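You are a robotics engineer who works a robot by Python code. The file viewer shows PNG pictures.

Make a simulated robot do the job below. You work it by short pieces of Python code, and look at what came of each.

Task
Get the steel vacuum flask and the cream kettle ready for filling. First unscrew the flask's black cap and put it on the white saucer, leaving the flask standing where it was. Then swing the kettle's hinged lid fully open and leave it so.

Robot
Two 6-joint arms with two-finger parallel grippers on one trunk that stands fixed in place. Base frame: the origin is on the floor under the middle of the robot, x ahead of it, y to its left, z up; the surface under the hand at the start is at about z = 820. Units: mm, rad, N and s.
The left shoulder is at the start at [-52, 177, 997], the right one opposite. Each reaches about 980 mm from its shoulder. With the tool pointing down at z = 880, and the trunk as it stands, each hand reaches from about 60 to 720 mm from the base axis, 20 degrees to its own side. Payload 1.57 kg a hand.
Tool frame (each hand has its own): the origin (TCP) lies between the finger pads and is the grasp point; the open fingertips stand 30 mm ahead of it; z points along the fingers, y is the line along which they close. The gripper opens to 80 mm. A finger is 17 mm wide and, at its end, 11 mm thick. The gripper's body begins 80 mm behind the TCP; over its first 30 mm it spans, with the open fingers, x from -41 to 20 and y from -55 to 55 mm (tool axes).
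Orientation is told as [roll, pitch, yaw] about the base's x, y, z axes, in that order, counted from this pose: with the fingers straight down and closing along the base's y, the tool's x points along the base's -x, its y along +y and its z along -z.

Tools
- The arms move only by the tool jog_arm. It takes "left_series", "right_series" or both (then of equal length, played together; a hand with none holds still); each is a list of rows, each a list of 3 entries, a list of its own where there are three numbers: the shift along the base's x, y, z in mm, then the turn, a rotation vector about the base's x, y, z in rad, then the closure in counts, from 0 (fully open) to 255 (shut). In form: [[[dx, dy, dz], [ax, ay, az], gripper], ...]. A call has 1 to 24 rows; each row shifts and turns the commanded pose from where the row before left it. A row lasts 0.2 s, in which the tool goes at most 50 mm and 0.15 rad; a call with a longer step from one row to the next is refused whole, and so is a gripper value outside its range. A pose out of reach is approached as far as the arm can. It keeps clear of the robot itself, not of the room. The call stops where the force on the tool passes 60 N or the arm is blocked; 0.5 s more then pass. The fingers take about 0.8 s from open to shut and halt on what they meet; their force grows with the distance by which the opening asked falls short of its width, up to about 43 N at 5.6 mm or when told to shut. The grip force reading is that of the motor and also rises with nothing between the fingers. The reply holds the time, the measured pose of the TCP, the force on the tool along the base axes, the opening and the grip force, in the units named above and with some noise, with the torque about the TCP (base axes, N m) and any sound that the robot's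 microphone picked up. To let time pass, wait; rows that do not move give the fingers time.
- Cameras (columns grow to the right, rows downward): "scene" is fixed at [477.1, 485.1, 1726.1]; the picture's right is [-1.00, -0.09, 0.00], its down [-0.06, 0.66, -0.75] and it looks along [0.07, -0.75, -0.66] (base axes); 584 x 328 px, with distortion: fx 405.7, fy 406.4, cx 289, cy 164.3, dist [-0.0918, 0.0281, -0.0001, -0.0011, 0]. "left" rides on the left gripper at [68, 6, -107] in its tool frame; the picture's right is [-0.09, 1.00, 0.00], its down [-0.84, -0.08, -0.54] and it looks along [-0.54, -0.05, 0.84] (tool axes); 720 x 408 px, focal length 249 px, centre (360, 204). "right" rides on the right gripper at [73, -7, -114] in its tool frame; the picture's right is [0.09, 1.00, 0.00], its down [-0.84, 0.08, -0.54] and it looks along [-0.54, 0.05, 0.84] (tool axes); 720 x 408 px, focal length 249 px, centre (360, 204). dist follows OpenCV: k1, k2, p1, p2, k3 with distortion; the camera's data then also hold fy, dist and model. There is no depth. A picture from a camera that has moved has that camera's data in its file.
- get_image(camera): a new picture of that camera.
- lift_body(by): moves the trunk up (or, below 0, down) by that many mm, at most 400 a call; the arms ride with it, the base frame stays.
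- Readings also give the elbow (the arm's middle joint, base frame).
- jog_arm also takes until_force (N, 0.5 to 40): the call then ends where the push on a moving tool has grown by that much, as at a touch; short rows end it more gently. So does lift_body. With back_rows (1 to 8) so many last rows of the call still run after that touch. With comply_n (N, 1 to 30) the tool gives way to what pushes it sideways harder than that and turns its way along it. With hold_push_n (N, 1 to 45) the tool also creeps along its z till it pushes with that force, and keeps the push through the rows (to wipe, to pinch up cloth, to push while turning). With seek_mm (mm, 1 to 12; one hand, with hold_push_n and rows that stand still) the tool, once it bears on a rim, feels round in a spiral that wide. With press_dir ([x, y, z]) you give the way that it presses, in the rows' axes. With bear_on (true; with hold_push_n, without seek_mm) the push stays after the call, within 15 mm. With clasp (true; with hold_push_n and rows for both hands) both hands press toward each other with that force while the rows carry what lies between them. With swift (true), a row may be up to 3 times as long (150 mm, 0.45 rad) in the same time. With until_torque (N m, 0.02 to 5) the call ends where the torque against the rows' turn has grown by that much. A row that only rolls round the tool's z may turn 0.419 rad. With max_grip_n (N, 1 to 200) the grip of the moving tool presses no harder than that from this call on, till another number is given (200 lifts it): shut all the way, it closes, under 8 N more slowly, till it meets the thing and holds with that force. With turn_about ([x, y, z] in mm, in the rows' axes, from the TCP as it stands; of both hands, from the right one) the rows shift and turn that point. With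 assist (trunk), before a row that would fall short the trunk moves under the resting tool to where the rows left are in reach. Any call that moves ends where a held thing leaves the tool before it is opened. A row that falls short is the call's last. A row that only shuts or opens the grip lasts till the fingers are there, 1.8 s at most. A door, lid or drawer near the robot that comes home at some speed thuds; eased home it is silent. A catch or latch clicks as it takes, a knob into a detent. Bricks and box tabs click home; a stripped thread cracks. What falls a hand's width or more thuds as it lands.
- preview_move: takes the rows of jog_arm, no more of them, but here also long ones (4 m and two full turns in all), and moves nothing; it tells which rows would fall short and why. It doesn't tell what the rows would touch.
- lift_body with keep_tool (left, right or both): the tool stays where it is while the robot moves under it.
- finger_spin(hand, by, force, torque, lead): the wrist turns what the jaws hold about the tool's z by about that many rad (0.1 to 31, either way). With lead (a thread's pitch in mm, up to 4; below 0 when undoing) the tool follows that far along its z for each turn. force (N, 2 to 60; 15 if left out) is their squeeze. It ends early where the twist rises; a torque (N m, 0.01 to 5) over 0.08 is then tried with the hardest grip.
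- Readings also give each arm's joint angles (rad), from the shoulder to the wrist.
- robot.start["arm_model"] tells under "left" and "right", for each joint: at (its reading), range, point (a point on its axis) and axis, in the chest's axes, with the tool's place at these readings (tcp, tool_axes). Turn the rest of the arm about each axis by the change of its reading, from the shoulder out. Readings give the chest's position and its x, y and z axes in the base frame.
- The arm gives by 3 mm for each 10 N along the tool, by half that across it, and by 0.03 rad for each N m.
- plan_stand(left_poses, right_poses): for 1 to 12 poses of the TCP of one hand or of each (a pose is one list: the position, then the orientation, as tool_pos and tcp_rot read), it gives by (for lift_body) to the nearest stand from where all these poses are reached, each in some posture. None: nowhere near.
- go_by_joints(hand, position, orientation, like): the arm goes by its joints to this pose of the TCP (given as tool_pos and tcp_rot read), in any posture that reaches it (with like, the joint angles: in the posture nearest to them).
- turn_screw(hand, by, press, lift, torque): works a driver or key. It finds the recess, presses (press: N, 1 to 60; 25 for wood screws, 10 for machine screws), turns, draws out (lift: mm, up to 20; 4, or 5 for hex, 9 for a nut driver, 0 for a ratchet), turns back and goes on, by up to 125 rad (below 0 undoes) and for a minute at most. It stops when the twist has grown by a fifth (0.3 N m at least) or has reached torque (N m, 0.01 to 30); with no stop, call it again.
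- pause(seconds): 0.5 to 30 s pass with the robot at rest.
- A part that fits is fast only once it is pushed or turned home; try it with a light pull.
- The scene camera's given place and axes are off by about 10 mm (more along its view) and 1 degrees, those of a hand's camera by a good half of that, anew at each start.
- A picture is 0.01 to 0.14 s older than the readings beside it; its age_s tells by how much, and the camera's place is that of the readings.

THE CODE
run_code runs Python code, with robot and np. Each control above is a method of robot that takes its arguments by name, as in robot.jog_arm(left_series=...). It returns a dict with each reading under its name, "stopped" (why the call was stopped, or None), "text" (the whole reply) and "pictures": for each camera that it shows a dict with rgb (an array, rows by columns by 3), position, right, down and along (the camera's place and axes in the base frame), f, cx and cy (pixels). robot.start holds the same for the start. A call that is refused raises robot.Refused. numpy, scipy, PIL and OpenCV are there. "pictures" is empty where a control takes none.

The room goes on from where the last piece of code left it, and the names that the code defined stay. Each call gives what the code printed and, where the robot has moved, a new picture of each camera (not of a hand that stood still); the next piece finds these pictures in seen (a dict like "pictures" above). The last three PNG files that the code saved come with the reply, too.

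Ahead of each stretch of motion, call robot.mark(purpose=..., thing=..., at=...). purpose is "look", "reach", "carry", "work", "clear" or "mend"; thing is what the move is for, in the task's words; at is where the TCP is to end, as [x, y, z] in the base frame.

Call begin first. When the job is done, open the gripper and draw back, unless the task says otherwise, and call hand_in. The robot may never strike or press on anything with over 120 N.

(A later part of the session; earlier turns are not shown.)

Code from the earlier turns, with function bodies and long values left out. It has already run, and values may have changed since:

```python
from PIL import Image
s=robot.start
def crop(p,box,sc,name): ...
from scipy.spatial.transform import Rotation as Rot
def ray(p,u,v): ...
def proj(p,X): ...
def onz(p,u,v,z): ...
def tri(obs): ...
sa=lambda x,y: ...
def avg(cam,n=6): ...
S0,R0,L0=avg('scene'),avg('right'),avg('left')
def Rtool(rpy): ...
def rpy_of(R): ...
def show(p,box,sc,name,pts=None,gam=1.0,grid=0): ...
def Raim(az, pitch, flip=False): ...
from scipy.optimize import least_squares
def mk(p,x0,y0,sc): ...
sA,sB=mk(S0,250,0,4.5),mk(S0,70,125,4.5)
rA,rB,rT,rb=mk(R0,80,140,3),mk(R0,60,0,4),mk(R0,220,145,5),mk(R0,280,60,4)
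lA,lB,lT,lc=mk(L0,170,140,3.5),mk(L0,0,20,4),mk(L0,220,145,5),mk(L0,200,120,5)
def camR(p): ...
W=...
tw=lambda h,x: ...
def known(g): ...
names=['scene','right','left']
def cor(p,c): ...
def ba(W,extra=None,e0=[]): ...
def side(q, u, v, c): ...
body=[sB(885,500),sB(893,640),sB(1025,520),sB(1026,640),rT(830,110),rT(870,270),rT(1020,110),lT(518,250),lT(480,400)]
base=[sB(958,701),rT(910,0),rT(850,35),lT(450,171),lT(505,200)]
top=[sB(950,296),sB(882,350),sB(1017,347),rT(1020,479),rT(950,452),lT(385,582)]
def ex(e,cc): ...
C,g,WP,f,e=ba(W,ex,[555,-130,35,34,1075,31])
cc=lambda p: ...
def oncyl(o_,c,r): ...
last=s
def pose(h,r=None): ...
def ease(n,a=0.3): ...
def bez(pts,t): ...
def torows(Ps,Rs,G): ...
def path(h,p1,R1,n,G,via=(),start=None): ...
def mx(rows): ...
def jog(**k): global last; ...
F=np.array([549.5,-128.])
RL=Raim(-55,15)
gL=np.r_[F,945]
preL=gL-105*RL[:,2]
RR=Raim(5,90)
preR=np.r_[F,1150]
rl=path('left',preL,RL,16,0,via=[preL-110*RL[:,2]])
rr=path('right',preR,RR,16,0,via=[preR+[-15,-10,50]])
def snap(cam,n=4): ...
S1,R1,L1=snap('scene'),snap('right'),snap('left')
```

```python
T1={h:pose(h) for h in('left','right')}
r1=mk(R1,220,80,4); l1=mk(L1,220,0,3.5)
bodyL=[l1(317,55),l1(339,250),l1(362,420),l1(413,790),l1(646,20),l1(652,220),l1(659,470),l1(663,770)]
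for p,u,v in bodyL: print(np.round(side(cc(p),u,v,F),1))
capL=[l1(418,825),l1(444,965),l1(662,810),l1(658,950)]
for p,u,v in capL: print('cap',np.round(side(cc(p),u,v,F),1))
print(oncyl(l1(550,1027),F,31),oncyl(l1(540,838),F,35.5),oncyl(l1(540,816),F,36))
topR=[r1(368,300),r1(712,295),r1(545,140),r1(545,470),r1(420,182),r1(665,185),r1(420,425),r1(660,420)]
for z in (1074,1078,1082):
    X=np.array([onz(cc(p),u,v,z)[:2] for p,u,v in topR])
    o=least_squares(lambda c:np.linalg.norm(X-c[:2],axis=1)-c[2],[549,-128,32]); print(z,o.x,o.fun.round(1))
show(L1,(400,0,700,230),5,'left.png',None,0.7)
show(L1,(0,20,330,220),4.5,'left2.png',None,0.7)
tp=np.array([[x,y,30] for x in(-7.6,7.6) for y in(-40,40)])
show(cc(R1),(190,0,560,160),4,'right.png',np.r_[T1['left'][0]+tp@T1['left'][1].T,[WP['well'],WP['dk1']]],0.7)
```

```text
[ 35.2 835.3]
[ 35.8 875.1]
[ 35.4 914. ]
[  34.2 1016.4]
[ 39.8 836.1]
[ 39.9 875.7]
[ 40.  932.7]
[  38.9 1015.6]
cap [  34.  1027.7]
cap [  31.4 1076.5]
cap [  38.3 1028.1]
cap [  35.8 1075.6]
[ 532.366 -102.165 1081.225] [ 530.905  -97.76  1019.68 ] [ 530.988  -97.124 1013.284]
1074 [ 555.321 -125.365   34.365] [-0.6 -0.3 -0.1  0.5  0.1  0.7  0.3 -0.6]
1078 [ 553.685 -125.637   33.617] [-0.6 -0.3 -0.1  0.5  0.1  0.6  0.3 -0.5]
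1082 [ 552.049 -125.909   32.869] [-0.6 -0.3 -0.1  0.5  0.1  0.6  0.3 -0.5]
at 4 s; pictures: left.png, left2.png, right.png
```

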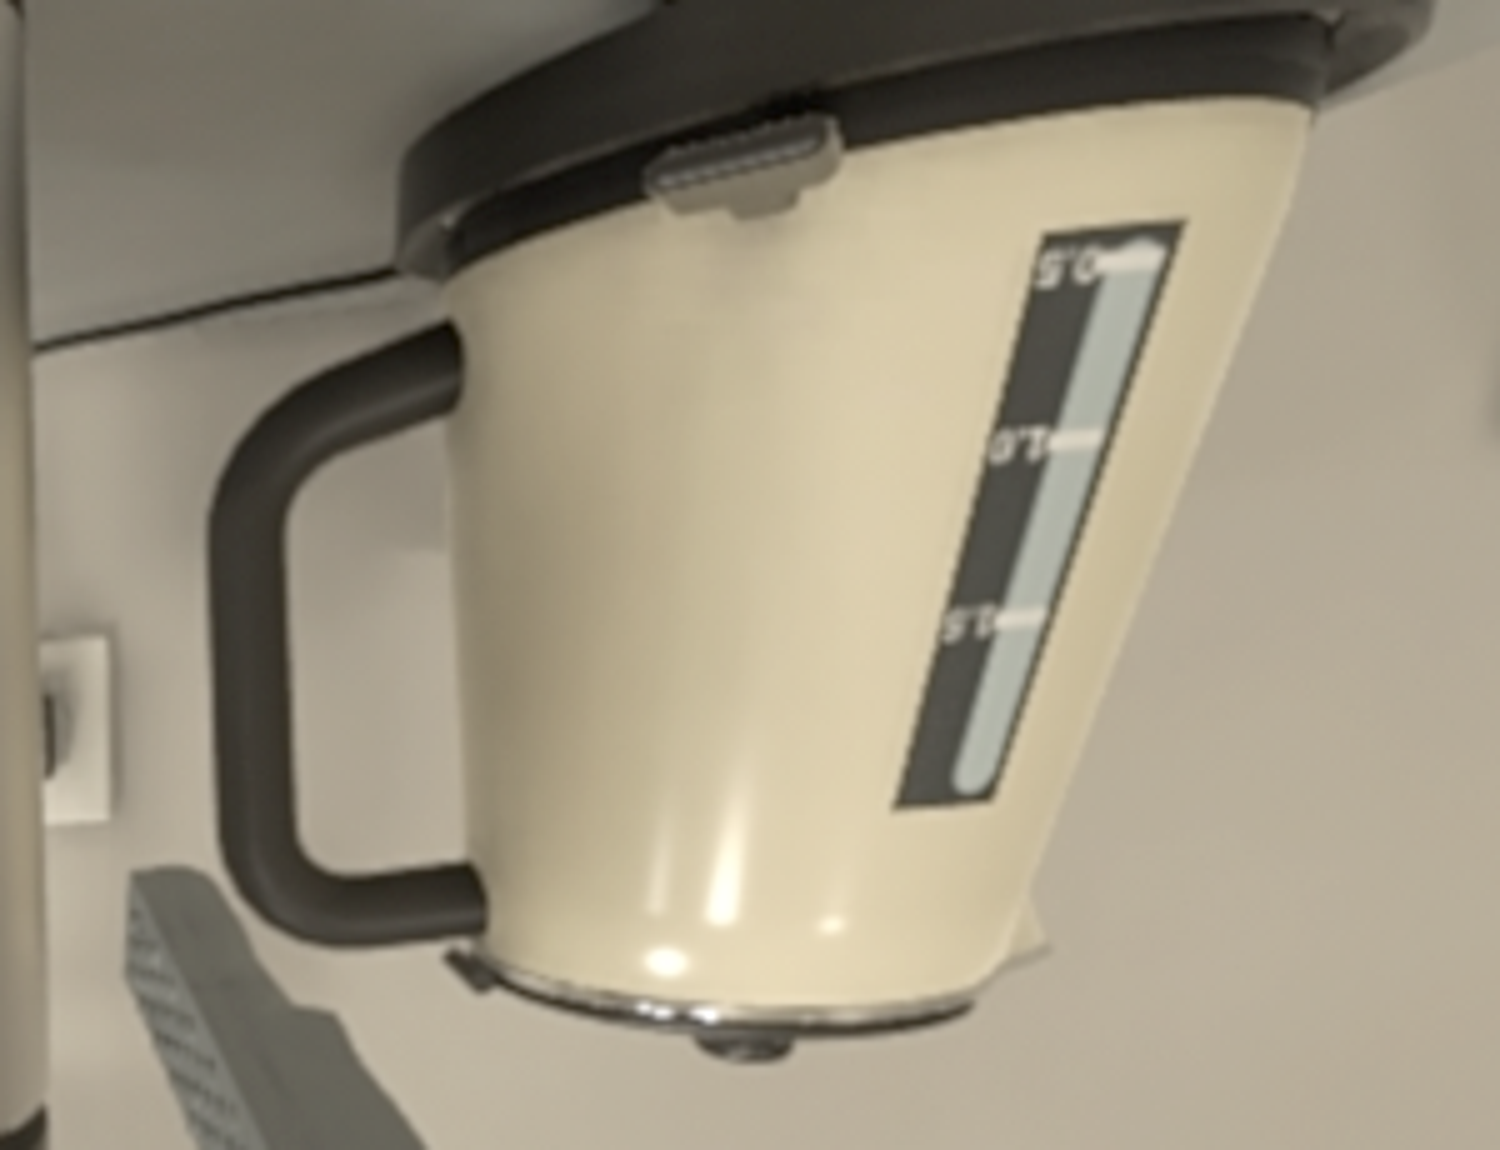

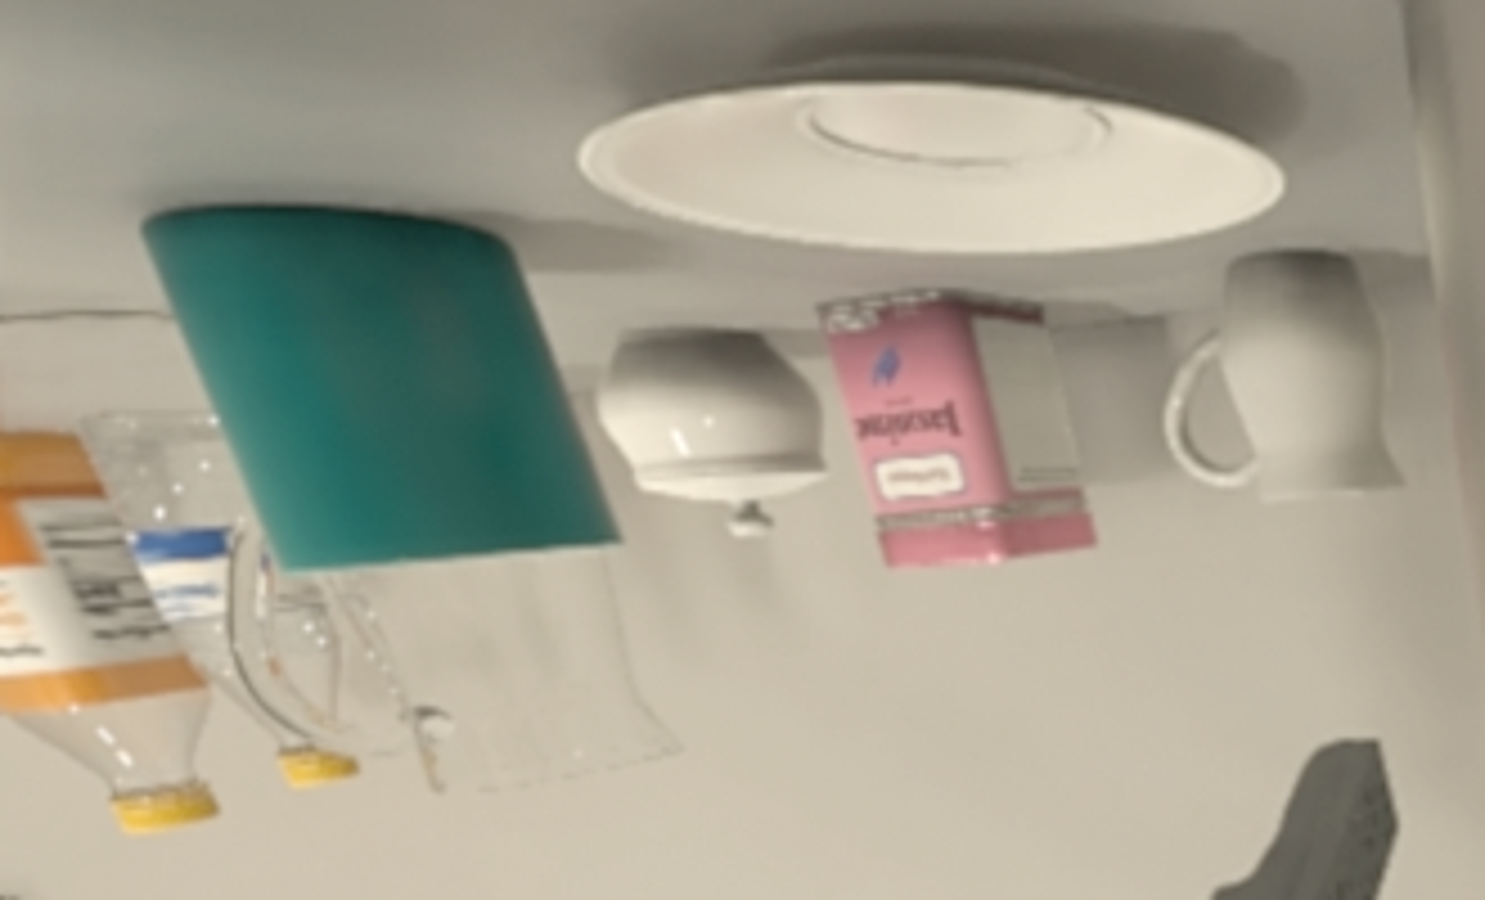

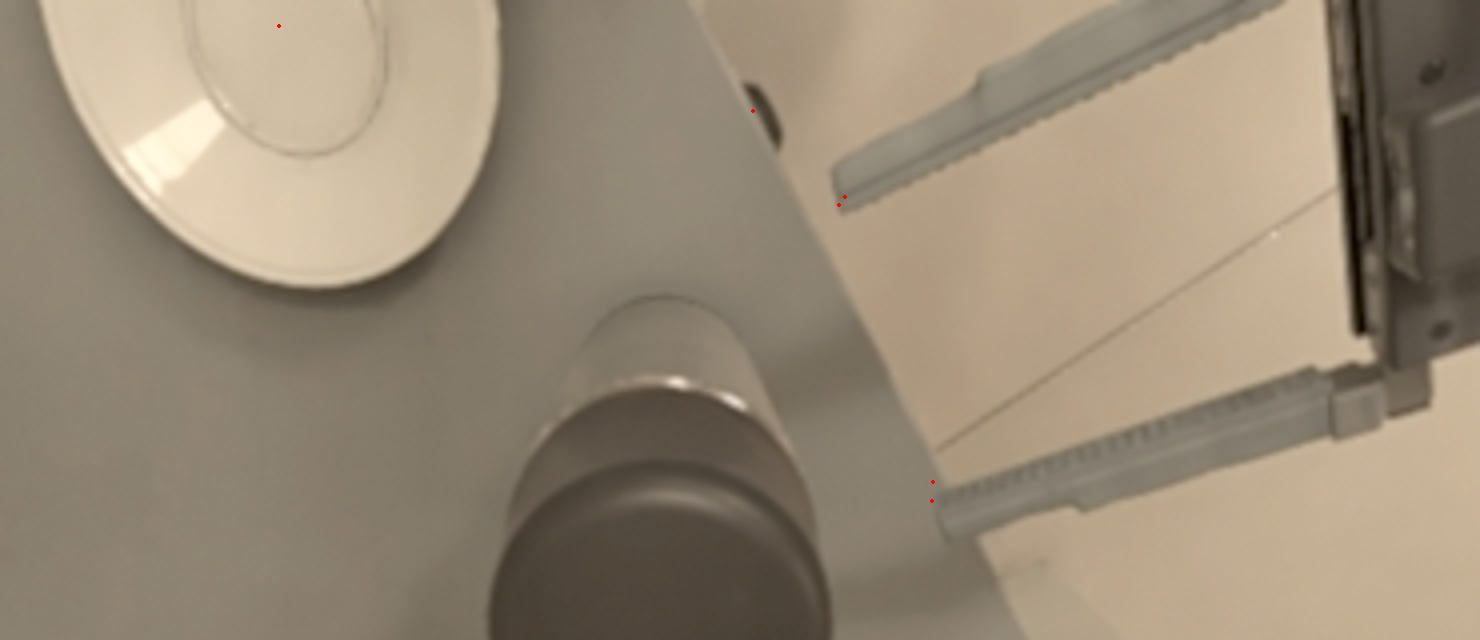

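```python
l1k,l1s,r1b=mk(L1,400,0,5),mk(L1,0,20,4.5),mk(R1,190,0,4)
W['sugar'].append(l1s(750,528)); W['dot'].append(l1s(886,366))
W['so1'].append(l1k(108,822)); W['c1'].append(r1(1058,604))
W['so4']=[sB(527,225),l1k(106,637)]
W['g1']=[sB(467,617),l1k(992,800),lc(775,805)]; W['g2']=[sB(509,601),l1k(893,809),lc(753,791)]
W['g3']=[sB(513,756),l1k(1188,218),lc(797,661)]; W['g4']=[sB(556,738),l1k(1044,234),lc(775,651)]
W['spout']=[sB(277,527),l1k(1052,950)]
t1=lambda h,x:T1[h][0]+T1[h][1]@np.array(x,float)
K1=[(t1('left',[-7.6,-40,30]),r1b(842,213)),(t1('left',[7.6,40,30]),r1b(936,494))]
rim=[l1s(579,160),l1s(1285,183),l1s(930,81),l1s(970,253),r1b(42,0),r1b(125,190),r1b(315,288),r1b(460,205),r1b(499,60),rB(981,455),rB(1268,455),rB(1125,303),rB(1125,603),sB(1125,357),sB(1246,452),sB(1130,541),lB(888,570),lB(1114,610),lB(980,487),lB(1025,691)]
well=[l1s(805,112),l1s(1110,128),l1s(965,162),r1b(190,0),r1b(305,156),r1b(387,55),r1b(230,115),rB(1062,455),rB(1189,455),rB(1125,391),rB(1125,521)]
def ex(e,cc):
    out=[(side(cc(p),u,v,e)[0]-e[2])/2 for p,u,v in body]+[(side(cc(p),u,v,e)[0]-e[2])/.6 for p,u,v in bodyL[:3]+bodyL[4:7]]
    out+=[(np.linalg.norm(onz(cc(p),u,v,e[3])[:2]-e[:2])-e[2])/1.5 for p,u,v in base[1:]+[r1b(662,295),r1b(600,325),r1b(720,318)]]
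    out+=[(np.linalg.norm(onz(cc(p),u,v,e[4])[:2]-e[:2])-e[5])/1.2 for p,u,v in top+topR]
    out+=[(side(cc(p),u,v,e)[0]-e[5])/.6 for p,u,v in capL[1::2]]+[np.linalg.norm(onz(cc(L1),*l1(550,1027)[1:],e[4])[:2]-e[:2])-e[5]]
    out+=[(np.linalg.norm(onz(cc(p),u,v,e[8])[:2]-e[6:8])-e[9])/1.5 for p,u,v in rim]+[(np.linalg.norm(onz(cc(p),u,v,e[10])[:2]-e[6:8])-e[11])/1.5 for p,u,v in well]
    for X,(p,u,v) in K1: out+=list((proj(cc(p),X)[0]-[u,v])/0.6)
    return out
C,g,WP,f,e=ba(W,ex,[552,-126,37,830,1078,33,460,-277,838,72,827,30])
print(C,g); [print(k,v.round(1)) for k,v in WP.items()]; print(f.round(1)); print(e)
for h,z in(('left',945),('right',1060)):
    print(h,T1[h][1].T@(np.r_[e[:2],z]-T1[h][0]))
```

```text
{'scene': array([ 2.167, -1.547, -6.653,  0.001, -0.005,  0.002, -0.   ,  0.   ]), 'right': array([ 1.178, -0.699,  6.674,  0.002,  0.016, -0.003, -0.009, -0.015]), 'left': array([ -3.139,  -6.851, -18.676,  -0.004,  -0.002,   0.001,  -0.009,  -0.008])} [  7.665  18.402  33.101  18.068 -85.779   7.476 -66.453]
well [ 459.  -277.4  822. ]
sugar [ 369.2 -677.   909.7]
tin [ 470.9 -589.   931.7]
dot [ 443.2 -563.2  847. ]
mug [ 307.5 -447.7  908.7]
knob [ 819.5  -67.5 1055. ]
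dk1 [ 442.2 -101.3  677.9]
dk2 [ 235.6 -309.1  677.6]
dk3 [ 234.1 -311.7  431.3]
so1 [ 851.5 -340.  1021.7]
so2 [ 795.2 -400.1 1020. ]
so3 [ 791.7 -397.7  941.4]
c1 [771.5 209.6 823.6]
c2 [1089.2 -101.   816.8]
sp1 [ 113.3 -530.   820.7]
sp2 [ 224.7 -612.3  814.2]
so4 [ 851.  -339.8  938.8]
g1 [781.9 -15.1 979.3]
g2 [764.5 -27.2 979.6]
g3 [775.2  -2.9 870.8]
g4 [756.3 -17.9 871.1]
spout [ 867.6  -16.3 1032.6]
[ 0.3 -1.8  0.1  0.2 -0.5  1.1  0.2  0.1  1.2  0.4 -1.5  1.   0.2 -0.2  0.1  2.5 -0.3 -0.2  0.3  0.7  0.1 -1.3  0.1  1.   0.2  0.8 -0.2 -0.4  0.1 -3.2 -0.2
  1.4  0.5  1.4  0.4 -1.  -1.5  0.  -1.4 -0.8 -0.3 -0.2  0.4 -0.   0.3  0.2 -0.  -0.3 -0.4 -0.4  0.   0.7  0.2  0.3  0.1  0.4 -0.4 -0.1  2.8  0.4 -0.  -0.
 -0.1  0.2  0.5 -0.2  0.7  0.5 -0.   1.8 -0.4 -0.9 -0.4 -0.6  0.2 -0.2  0.   0.  -0.1 -0.1  0.1  0.5 -0.2  0.2  0.6  0.4 -0.7  0.2  0.8  0.5  1.3 -0.1 -0.6
  0.7  0.9 -0.1 -0.2 -0.3  0.2 -0.3  0.2  0.2 -0.1  0.2  0.3 -0.3  0.4  0.4 -0.1 -0.5 -0.  -0.1  0.  -0.1 -0.2 -0.4  0.2 -0.3  0.2  0.9  0.1 -0.2 -0.2 -0.4
 -0.4 -0.7  0.5 -1.3 -0.1 -0.2  0.1 -0.1 -0.2 -0.5  0.2 -0.3 -0.3  0.3 -0.3  0.1  0.4 -0.  -0.1 -0.2  1.1  0.8 -0.3 -0.7  0.   0.   0.4 -0.9  0.4  0.5 -0.1
 -0.1  0.3  2.1 -0.2 -1.2  0.4  0.1 -1.2 -1.6 -0.4  3.3 -0.5  0.2  0.2 -0.2 -0.4  0.  -0.3  0.1 -0.   0.   0.2 -0.1  0.7  0.2  1.6 -0.3 -0.3 -0.8 -0.5 -1.1
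 -1.9 -0.4 -0.2  0.1 -0.3 -0.4 -0.6 -0.3  0.4  1.2  1.   0.7  0.1  0.3 -0.2 -0.1  0.7 -0.  -0.4 -0.1  0.1  0.8 -0.7  0.8 -0.8 -0.4 -1.  -0.6  0.8 -0.1 -0.
 -2.1 -2.1 -0.3 -0.6 -0.1 -1.   1.5 -0.7 -0.   1.   0.5  0.2  1.1 -0.3 -0.7 -0.8  0.8  0.7 -1.   0.5  0.6  0.  -0.5 -0.  -0.9  0.5 -0.1 -0.2  0.5  0.  -0.2
 -0.1  0.9 -0.3 -1.4  0.2  0.1 -1.1  0.9  0.5 -0.3  1.  -0.4  0.4 -0.2 -0.8 -1.4 -1.1 -3.7]
[ 551.623 -126.314   37.769  825.975 1079.484   33.239  459.729 -275.791  839.831   76.343  825.631   33.937]
left [ -1.268   3.413 103.218]
right [-2.365  0.705 87.895]
at 4 s; pictures: none, as the robot has not moved
```

```python
F=e[:2].copy(); SAU=e[6:8].copy()
gL=np.r_[F,945]; gR=np.r_[F,1061]
pl,Rl=pose('left'); pr,Rr=pose('right')
rl=path('left',gL,Rl,9,0,via=[gL-85*Rl[:,2],gL-60*Rl[:,2]])
rr=path('right',gR,Rr,9,0,via=[gR+[0,0,70],gR+[0,0,50]])
robot.mark(purpose="reach",thing="steel vacuum flask and its black cap",at=gL.tolist())
jog(left_series=rl,right_series=rr)
R2,L2=snap('right'),snap('left')
show(R2,(220,80,520,360),4,'right.png',None,0.7)
show(L2,(220,0,520,340),3.5,'left.png',None,0.7)
```

```text
clock: 5.9
left_tool_pos: [552.0, -124.5, 946.9]
left_tcp_rot: [-0.02, -1.307, -0.938]
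left_ft_force: [-0.2, -0.5, 0.2]
left_moment: [-0.02, 0.01, -0.03]
left_finger_gap: 79.9
left_gripper_force: 0.0
left_joint angles: [-0.26, 0.52, 0.0, 2.361, 1.283, 0.693, -1.457]
left_elbow: [151.9, 133.7, 1268.4]
right_tool_pos: [552.3, -126.7, 1062.4]
right_tcp_rot: [0.0, 0.002, 0.084]
right_ft_force: [0.1, -0.1, 0.3]
right_moment: [-0.01, 0.01, -0.01]
right_finger_gap: 80.1
right_gripper_force: 0.0
right_joint angles: [-0.089, 0.452, 0.0, 1.391, -0.014, 1.435, 0.005]
right_elbow: [136.3, -161.7, 1280.7]
left joints allow a turn about the tool's z of: [1.396, -4.363]
right joints allow a turn about the tool's z of: [2.967, -2.967]
trunk travel left (down, up): [-280.0, 48.0]
chest position: [-81.7, 0.9, 1001.9]
chest axes: [[0.9905, 0.0, -0.1377], [0.0, 1.0, 0.0], [0.1377, 0.0, 0.9905]]
at 6 s; pictures: scene, right, left, right.png, left.png
```

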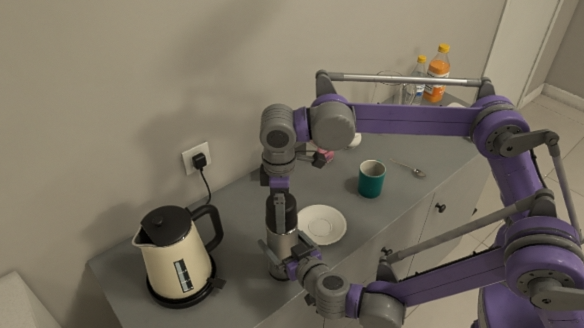

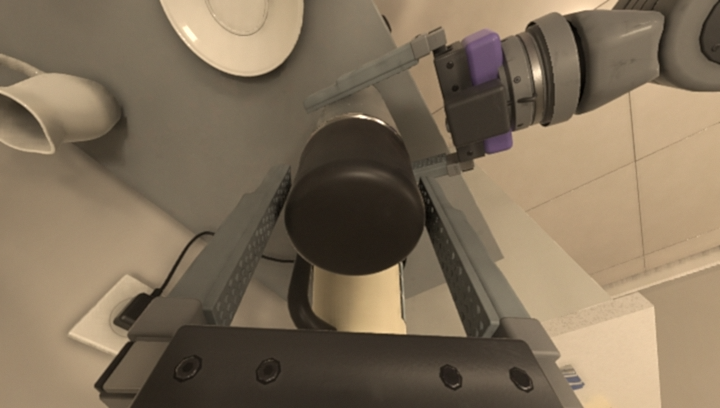

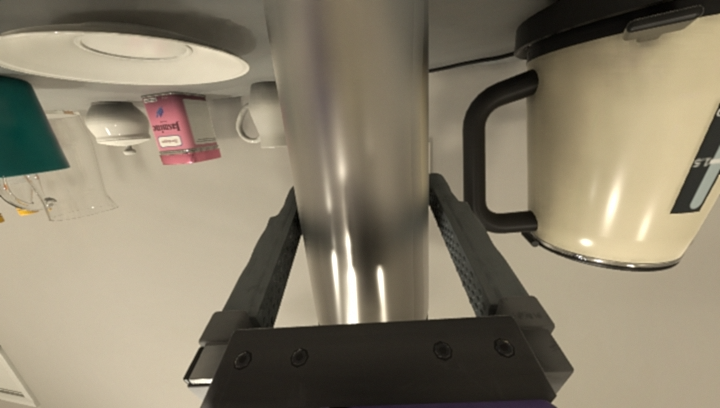

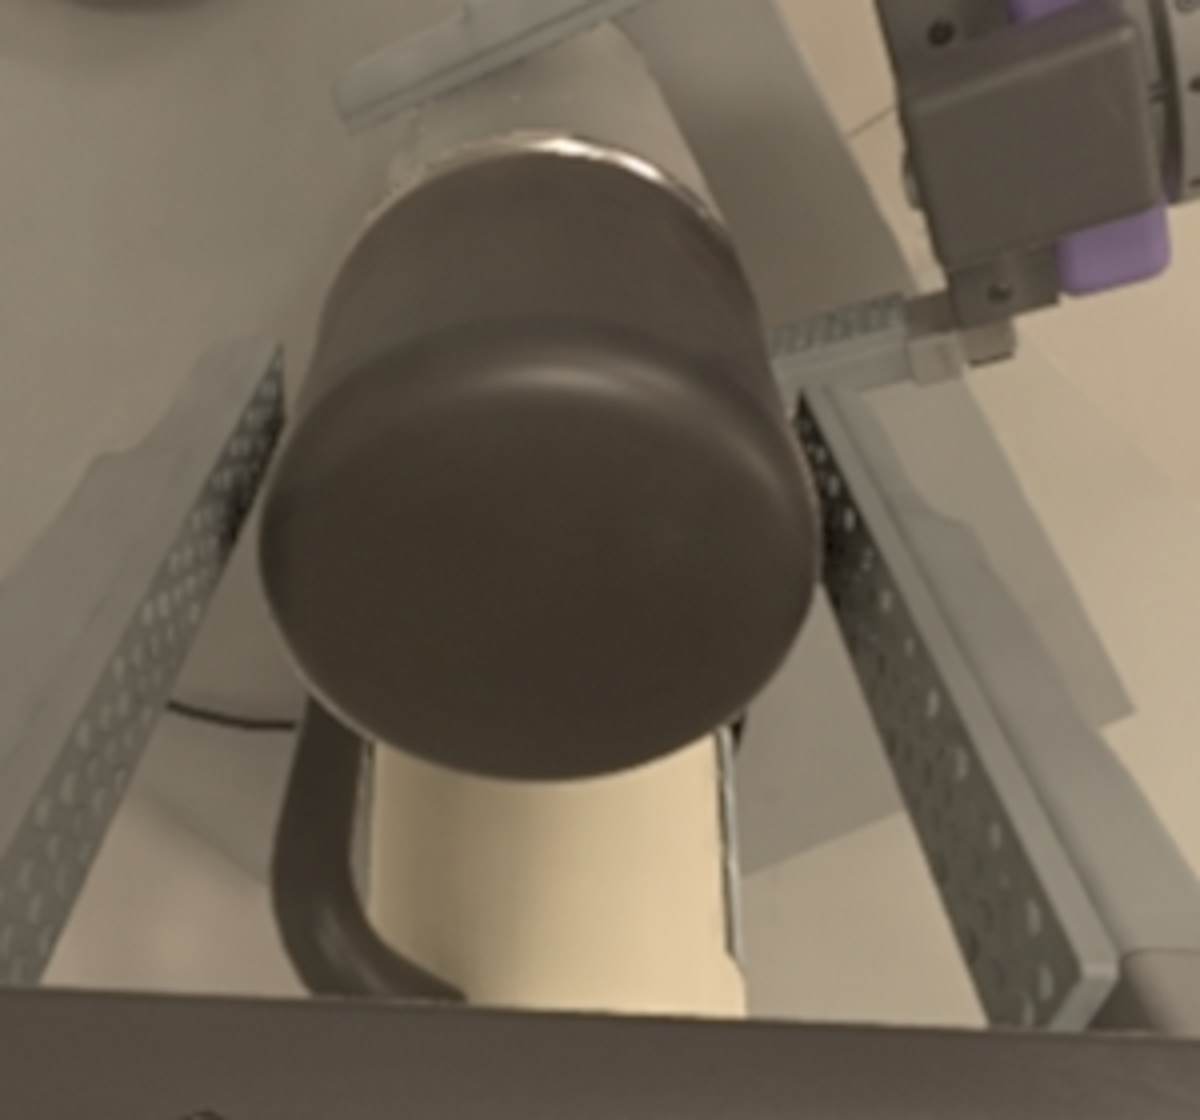

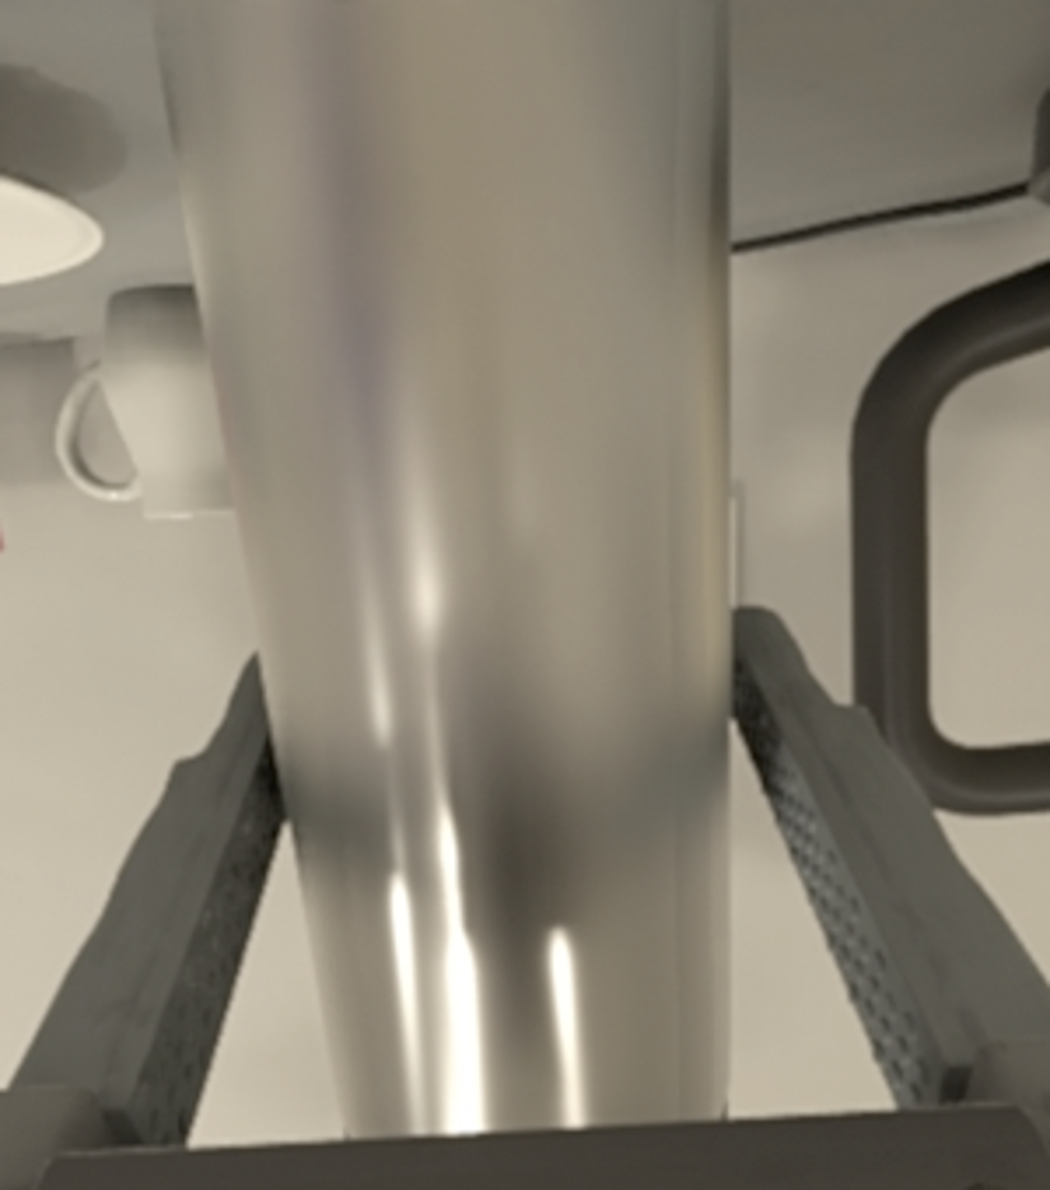

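```python
r2=mk(R2,220,80,4); l2=mk(L2,220,0,3.5)
for o_ in [l2(160,60),l2(195,290),l2(290,830),l2(347,1125),l2(730,100),l2(732,300),l2(730,730),l2(724,1100)]: print(np.round(side(cc(L2),*o_[1:],F),1))
tR=[r2(259,540),r2(820,530),r2(540,780),r2(310,690),r2(400,756),r2(680,750),r2(770,675),r2(285,440),r2(795,440),r2(545,315)]
for z in (1075,1077,1079,1081):
    X=np.array([onz(cc(p),u,v,z)[:2] for p,u,v in tR])
    o=least_squares(lambda c:np.linalg.norm(X-c[:2],axis=1)-c[2],[549,-128,32]); print(z,o.x,o.fun.round(1))
print(pose('left')[1])
show(L2,(440,0,720,290),4.5,'left.png',None,0.6)
```

```text
[ 35.5 847.3]
[ 36.1 873.6]
[ 35.9 953.3]
[  35.  1013.4]
[ 38.2 857.8]
[ 38.3 881.1]
[ 37.9 942.5]
[  36.7 1014.5]
1075 [ 554.29  -126.77    34.584] [-1.  -0.3  0.1  0.1  0.8  0.1 -0.9 -0.1  0.6  0.5]
1077 [ 552.763 -127.024   33.862] [-1.  -0.2  0.1  0.1  0.8  0.1 -0.9 -0.1  0.6  0.5]
1079 [ 551.236 -127.278   33.14 ] [-0.9 -0.2  0.1  0.1  0.8  0.1 -0.9 -0.1  0.6  0.4]
1081 [ 549.71  -127.531   32.418] [-0.9 -0.2  0.1  0.1  0.8  0.1 -0.8 -0.1  0.6  0.4]
[[-0.154  0.818  0.555]
 [ 0.21   0.576 -0.79 ]
 [-0.965 -0.005 -0.261]]
at 6 s; pictures: left.png
```

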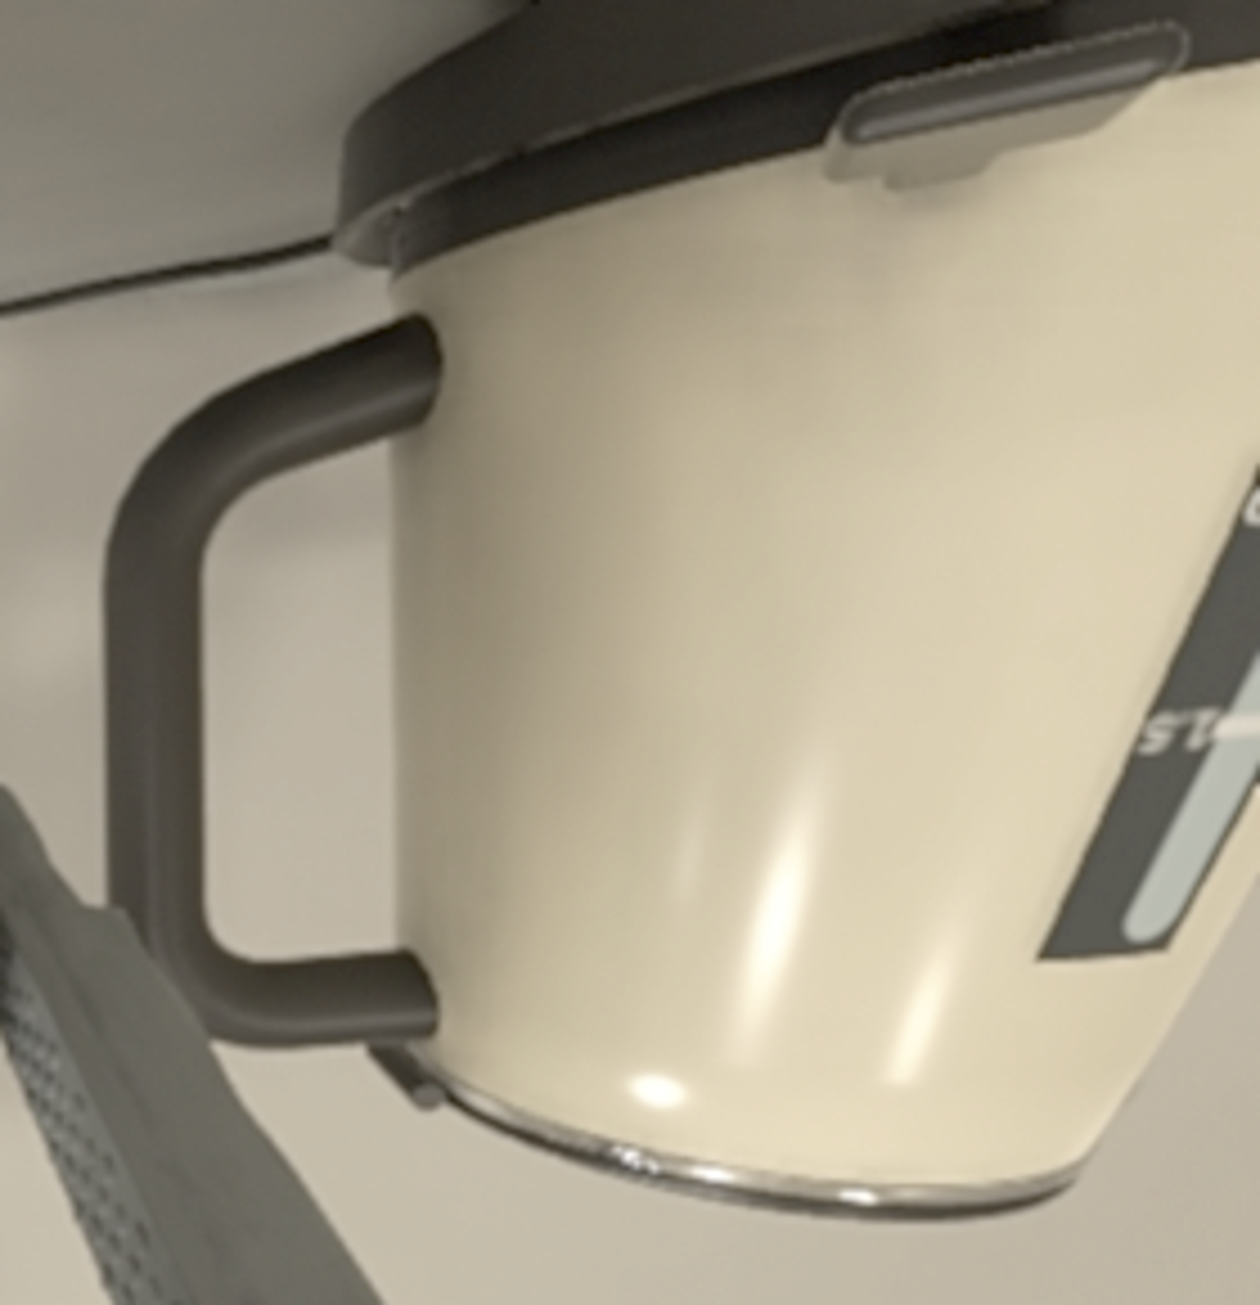

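```python
robot.mark(purpose="work",thing="hold the flask and unscrew its black cap",at=gR.tolist())
Z=[0,0,0]
jog(left_series=[[Z,Z,255]])
if 68<last['left_finger_gap']<78 and np.linalg.norm(last['left_ft_force'])<10:
    last=robot.finger_spin(hand='right',by=-15,force=30,torque=2.5,lead=-3)
    print(last['text'])
```

```text
clock: 7.0
left_tool_pos: [551.9, -124.9, 946.9]
left_tcp_rot: [-0.008, -1.307, -0.949]
left_ft_force: [-0.4, 0.0, -0.7]
left_mean force: [-0.19, -0.07, 0.1]
left_moment: [0.01, -0.03, -0.03]
left_finger_gap: 72.3
left_gripper_force: 42.5
left_joint angles: [-0.262, 0.518, 0.0, 2.361, 1.283, 0.691, -1.459]
left_elbow: [153.0, 132.1, 1273.0]
right_tool_pos: [552.3, -126.8, 1062.5]
right_tcp_rot: [0.0, 0.002, 0.084]
right_ft_force: [0.4, -0.3, -0.2]
right_mean force: [-0.1, 0.22, -0.53]
right_moment: [-0.03, -0.02, 0.0]
right_finger_gap: 80.1
right_gripper_force: 0.1
right_joint angles: [-0.089, 0.452, 0.0, 1.389, -0.014, 1.436, 0.005]
right_elbow: [136.3, -161.7, 1280.7]
left joints allow a turn about the tool's z of: [1.396, -4.363]
trunk travel left (down, up): [-280.0, 48.0]
chest position: [-81.7, 0.9, 1001.9]
chest axes: [[0.9905, 0.0, -0.1377], [0.0, 1.0, 0.0], [0.1377, 0.0, 0.9905]]
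clock: 25.3
left_tool_pos: [552.0, -124.8, 946.9]
left_tcp_rot: [-0.011, -1.309, -0.946]
left_ft_force: [0.1, 0.8, -0.8]
left_moment: [-0.04, -0.02, 0.0]
left_finger_gap: 72.1
left_gripper_force: 41.7
left_joint angles: [-0.262, 0.52, 0.0, 2.361, 1.285, 0.693, -1.459]
left_elbow: [151.6, 133.0, 1271.1]
right_tool_pos: [553.5, -126.5, 1071.0]
right_tcp_rot: [-0.007, 0.001, 2.708]
right_ft_force: [-1.1, -0.6, -0.1]
right_moment: [-0.01, 0.0, 0.02]
right_finger_gap: 72.8
right_gripper_force: 27.3
right_joint angles: [-0.087, 0.454, 0.0, 1.367, -0.007, 1.428, -2.62]
right_elbow: [139.1, -159.8, 1282.9]
trunk travel left (down, up): [-280.0, 48.0]
chest position: [-81.7, 0.9, 1001.9]
chest axes: [[0.9905, 0.0, -0.1377], [0.0, 1.0, 0.0], [0.1377, 0.0, 0.9905]]
fingers rolled: -8.901
strokes: 4
stopped: it has come off its thread and is still held
at 25 s; pictures: scene, right, left
```

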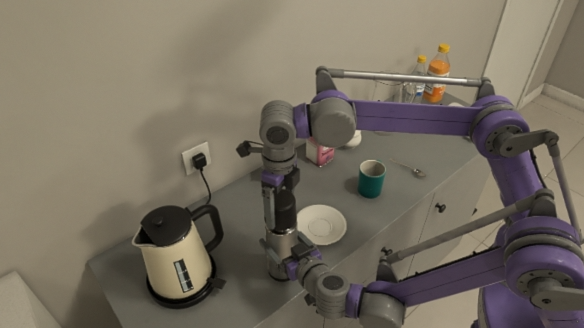

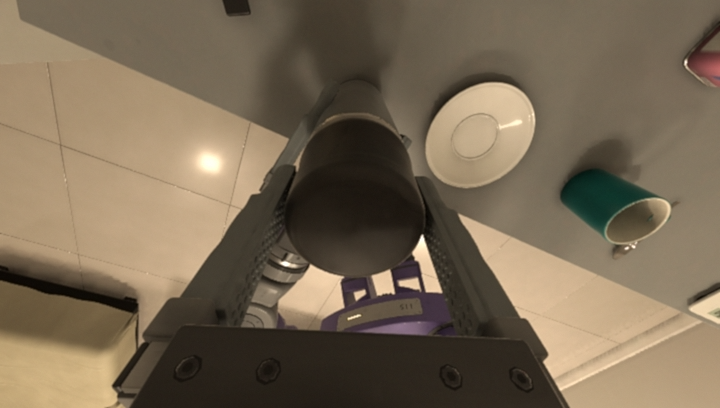

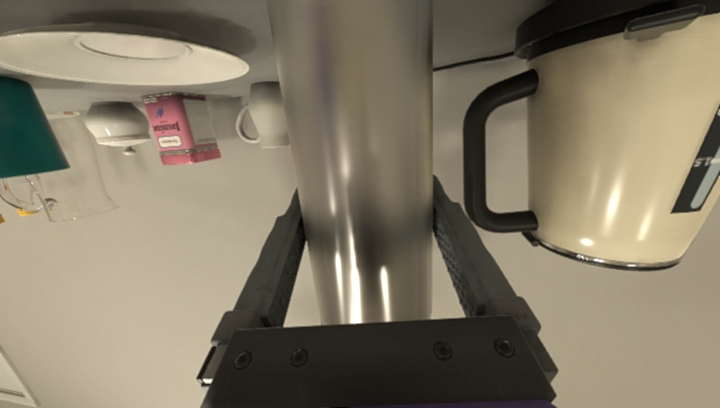

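```python
S3,R3,L3=snap('scene'),snap('right'),snap('left')
T3={h:pose(h) for h in('left','right')}
def circ(c,r,z,n=24): a=np.linspace(0,2*np.pi,n,endpoint=False); return np.c_[c[0]+r*np.cos(a),c[1]+r*np.sin(a),np.full(n,z)]
pl,Rl=T3['left']; pr,Rr=T3['right']
tp=np.array([[x,y,z] for x in(-7.6,7.6) for y in(-36.1,36.1) for z in (30,0,-30,-66)])
show(cc(L3),(220,0,520,340),3.5,'left.png',np.r_[circ(pl,37.2,880,60),circ(pl,37.2,990,60),pl+tp@Rl.T],0.7)
show(cc(R3),(260,50,560,300),4.5,'right.png',np.r_[circ(SAU,76.3,840),circ(SAU,34,825.6),circ(pr,33.2,pr[2]+16),circ(pr,36.2,pr[2]-43),pr+tp@Rr.T],0.6)
show(cc(S3),(230,160,370,310),7,'s.png',np.r_[circ(F,37.5,826)],0.6)
print(T3['left'][1].T@(cc(L3)['position']-pl), T3['right'][1].T@(cc(R3)['position']-pr))
```

```text
[  84.908    5.42  -118.196] [  68.921   -5.109 -107.596]
at 25 s; pictures: left.png, right.png, s.png
```

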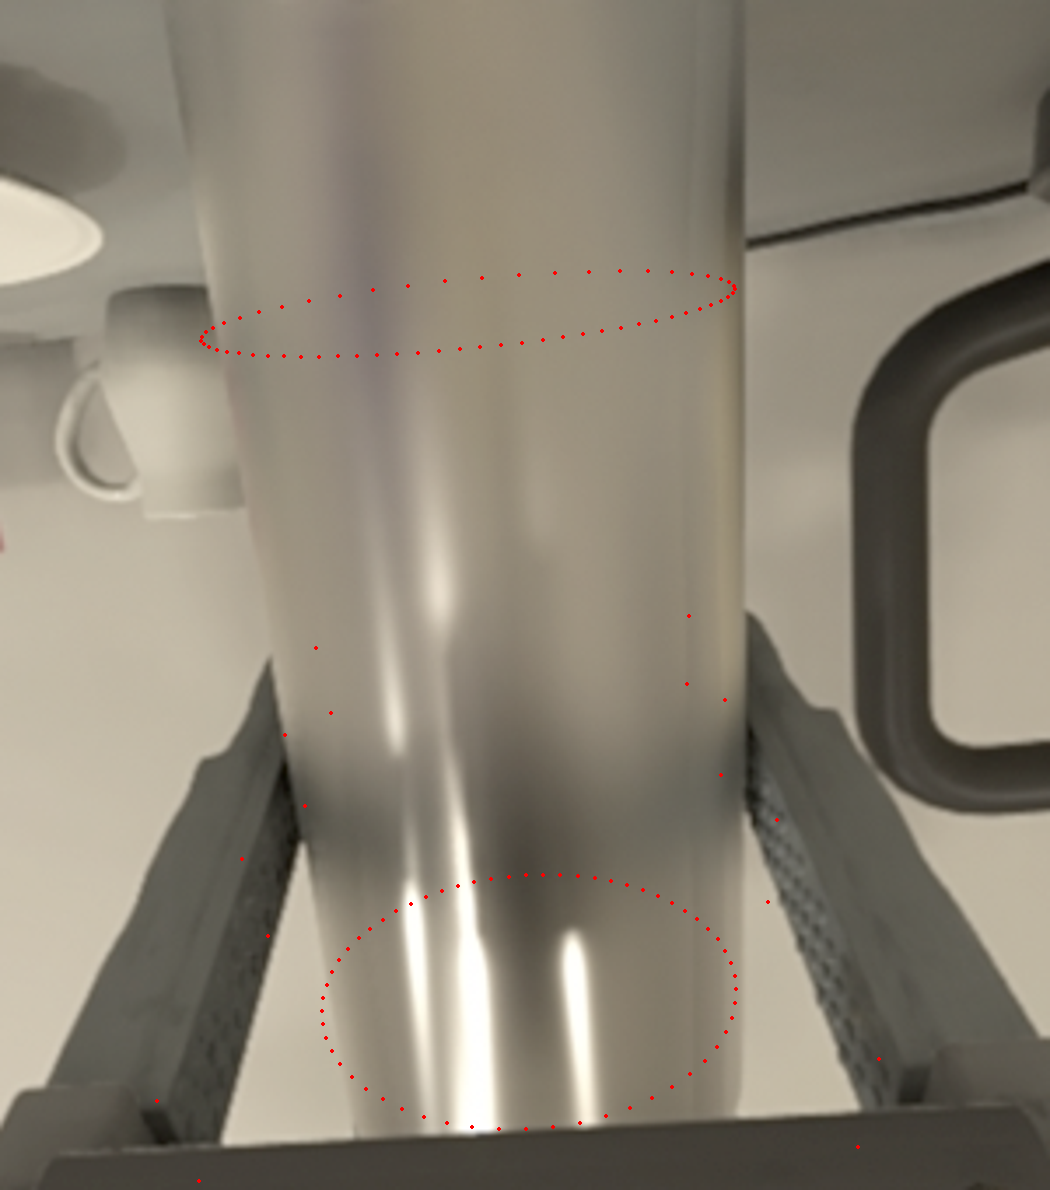

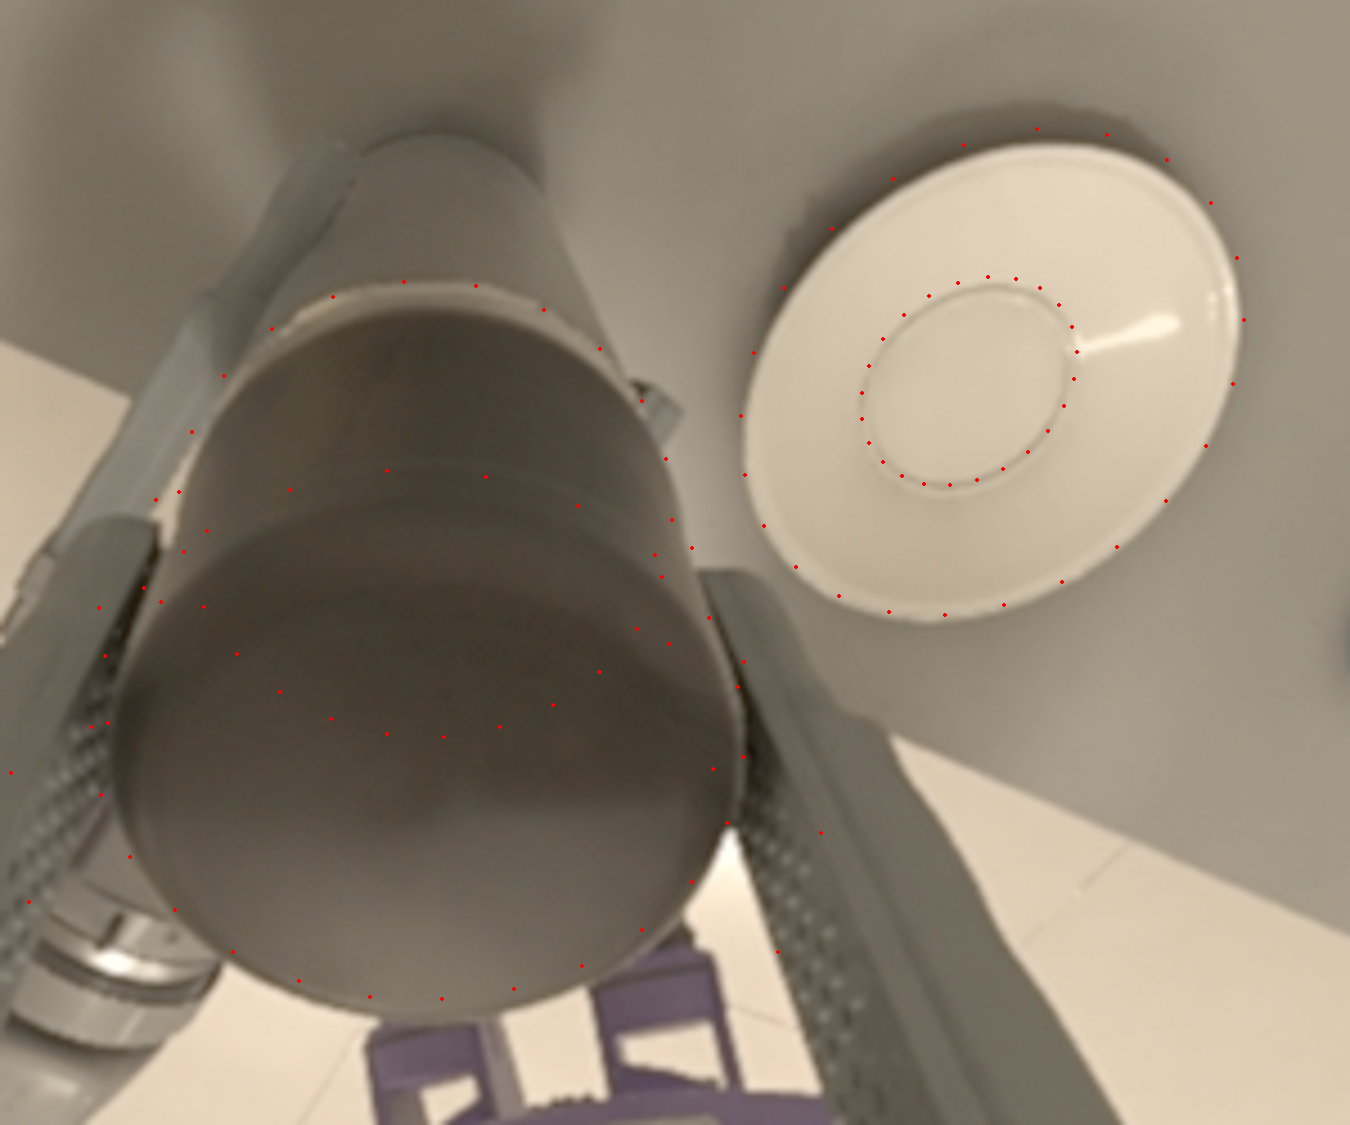

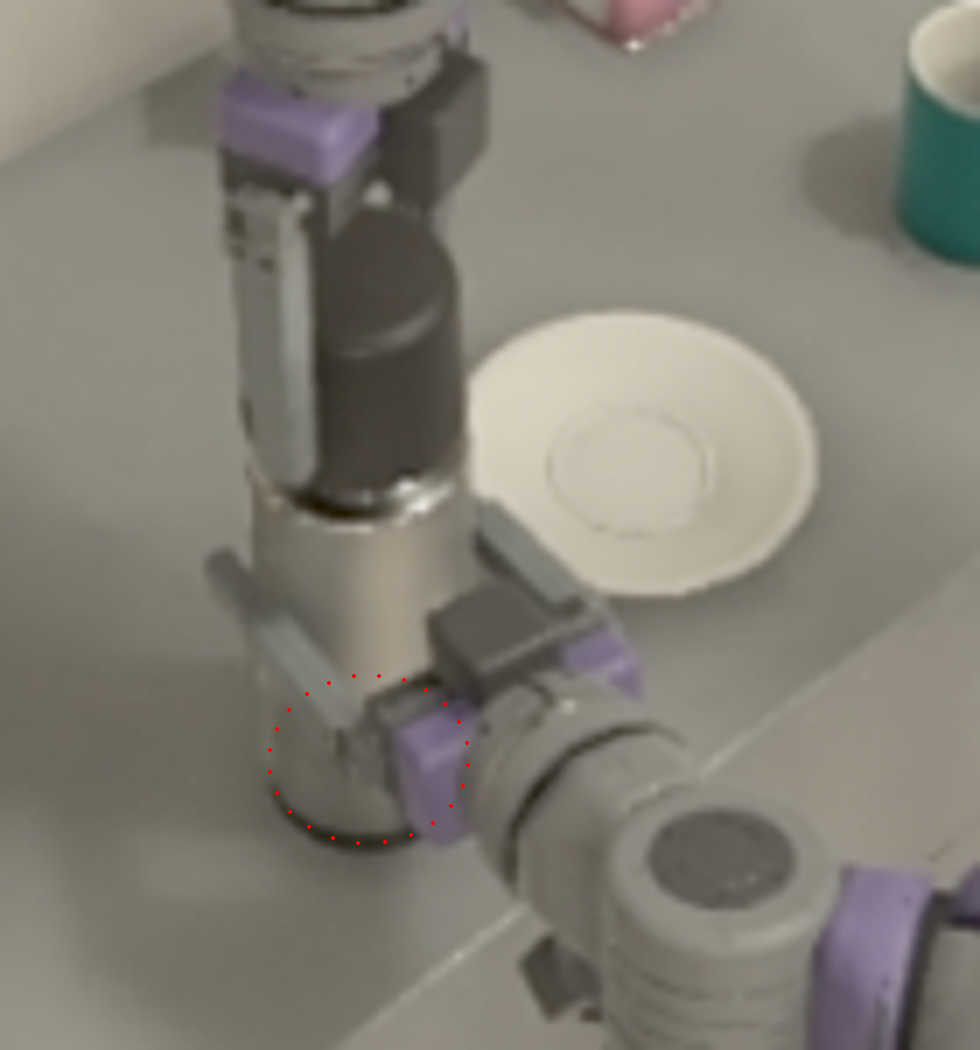

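```python
SK=snap('scene',12)
show(SK,(125,195,235,260),13,'s.png',None,0.5)
show(R1,(300,265,410,340),12,'right.png',None,0.5)
im=Image.new('RGB',(1600,800))
for i,(p,b) in enumerate(((R0,(385,275,445,330)),(L0,(305,275,365,330)))):
    show(p,b,13,'t.png',None,0.5); im.paste(Image.open('t.png'),(800*i,0))
import os; os.remove('t.png'); im.save('m.png')
```

```text
at 25 s; pictures: s.png, right.png, m.png
```

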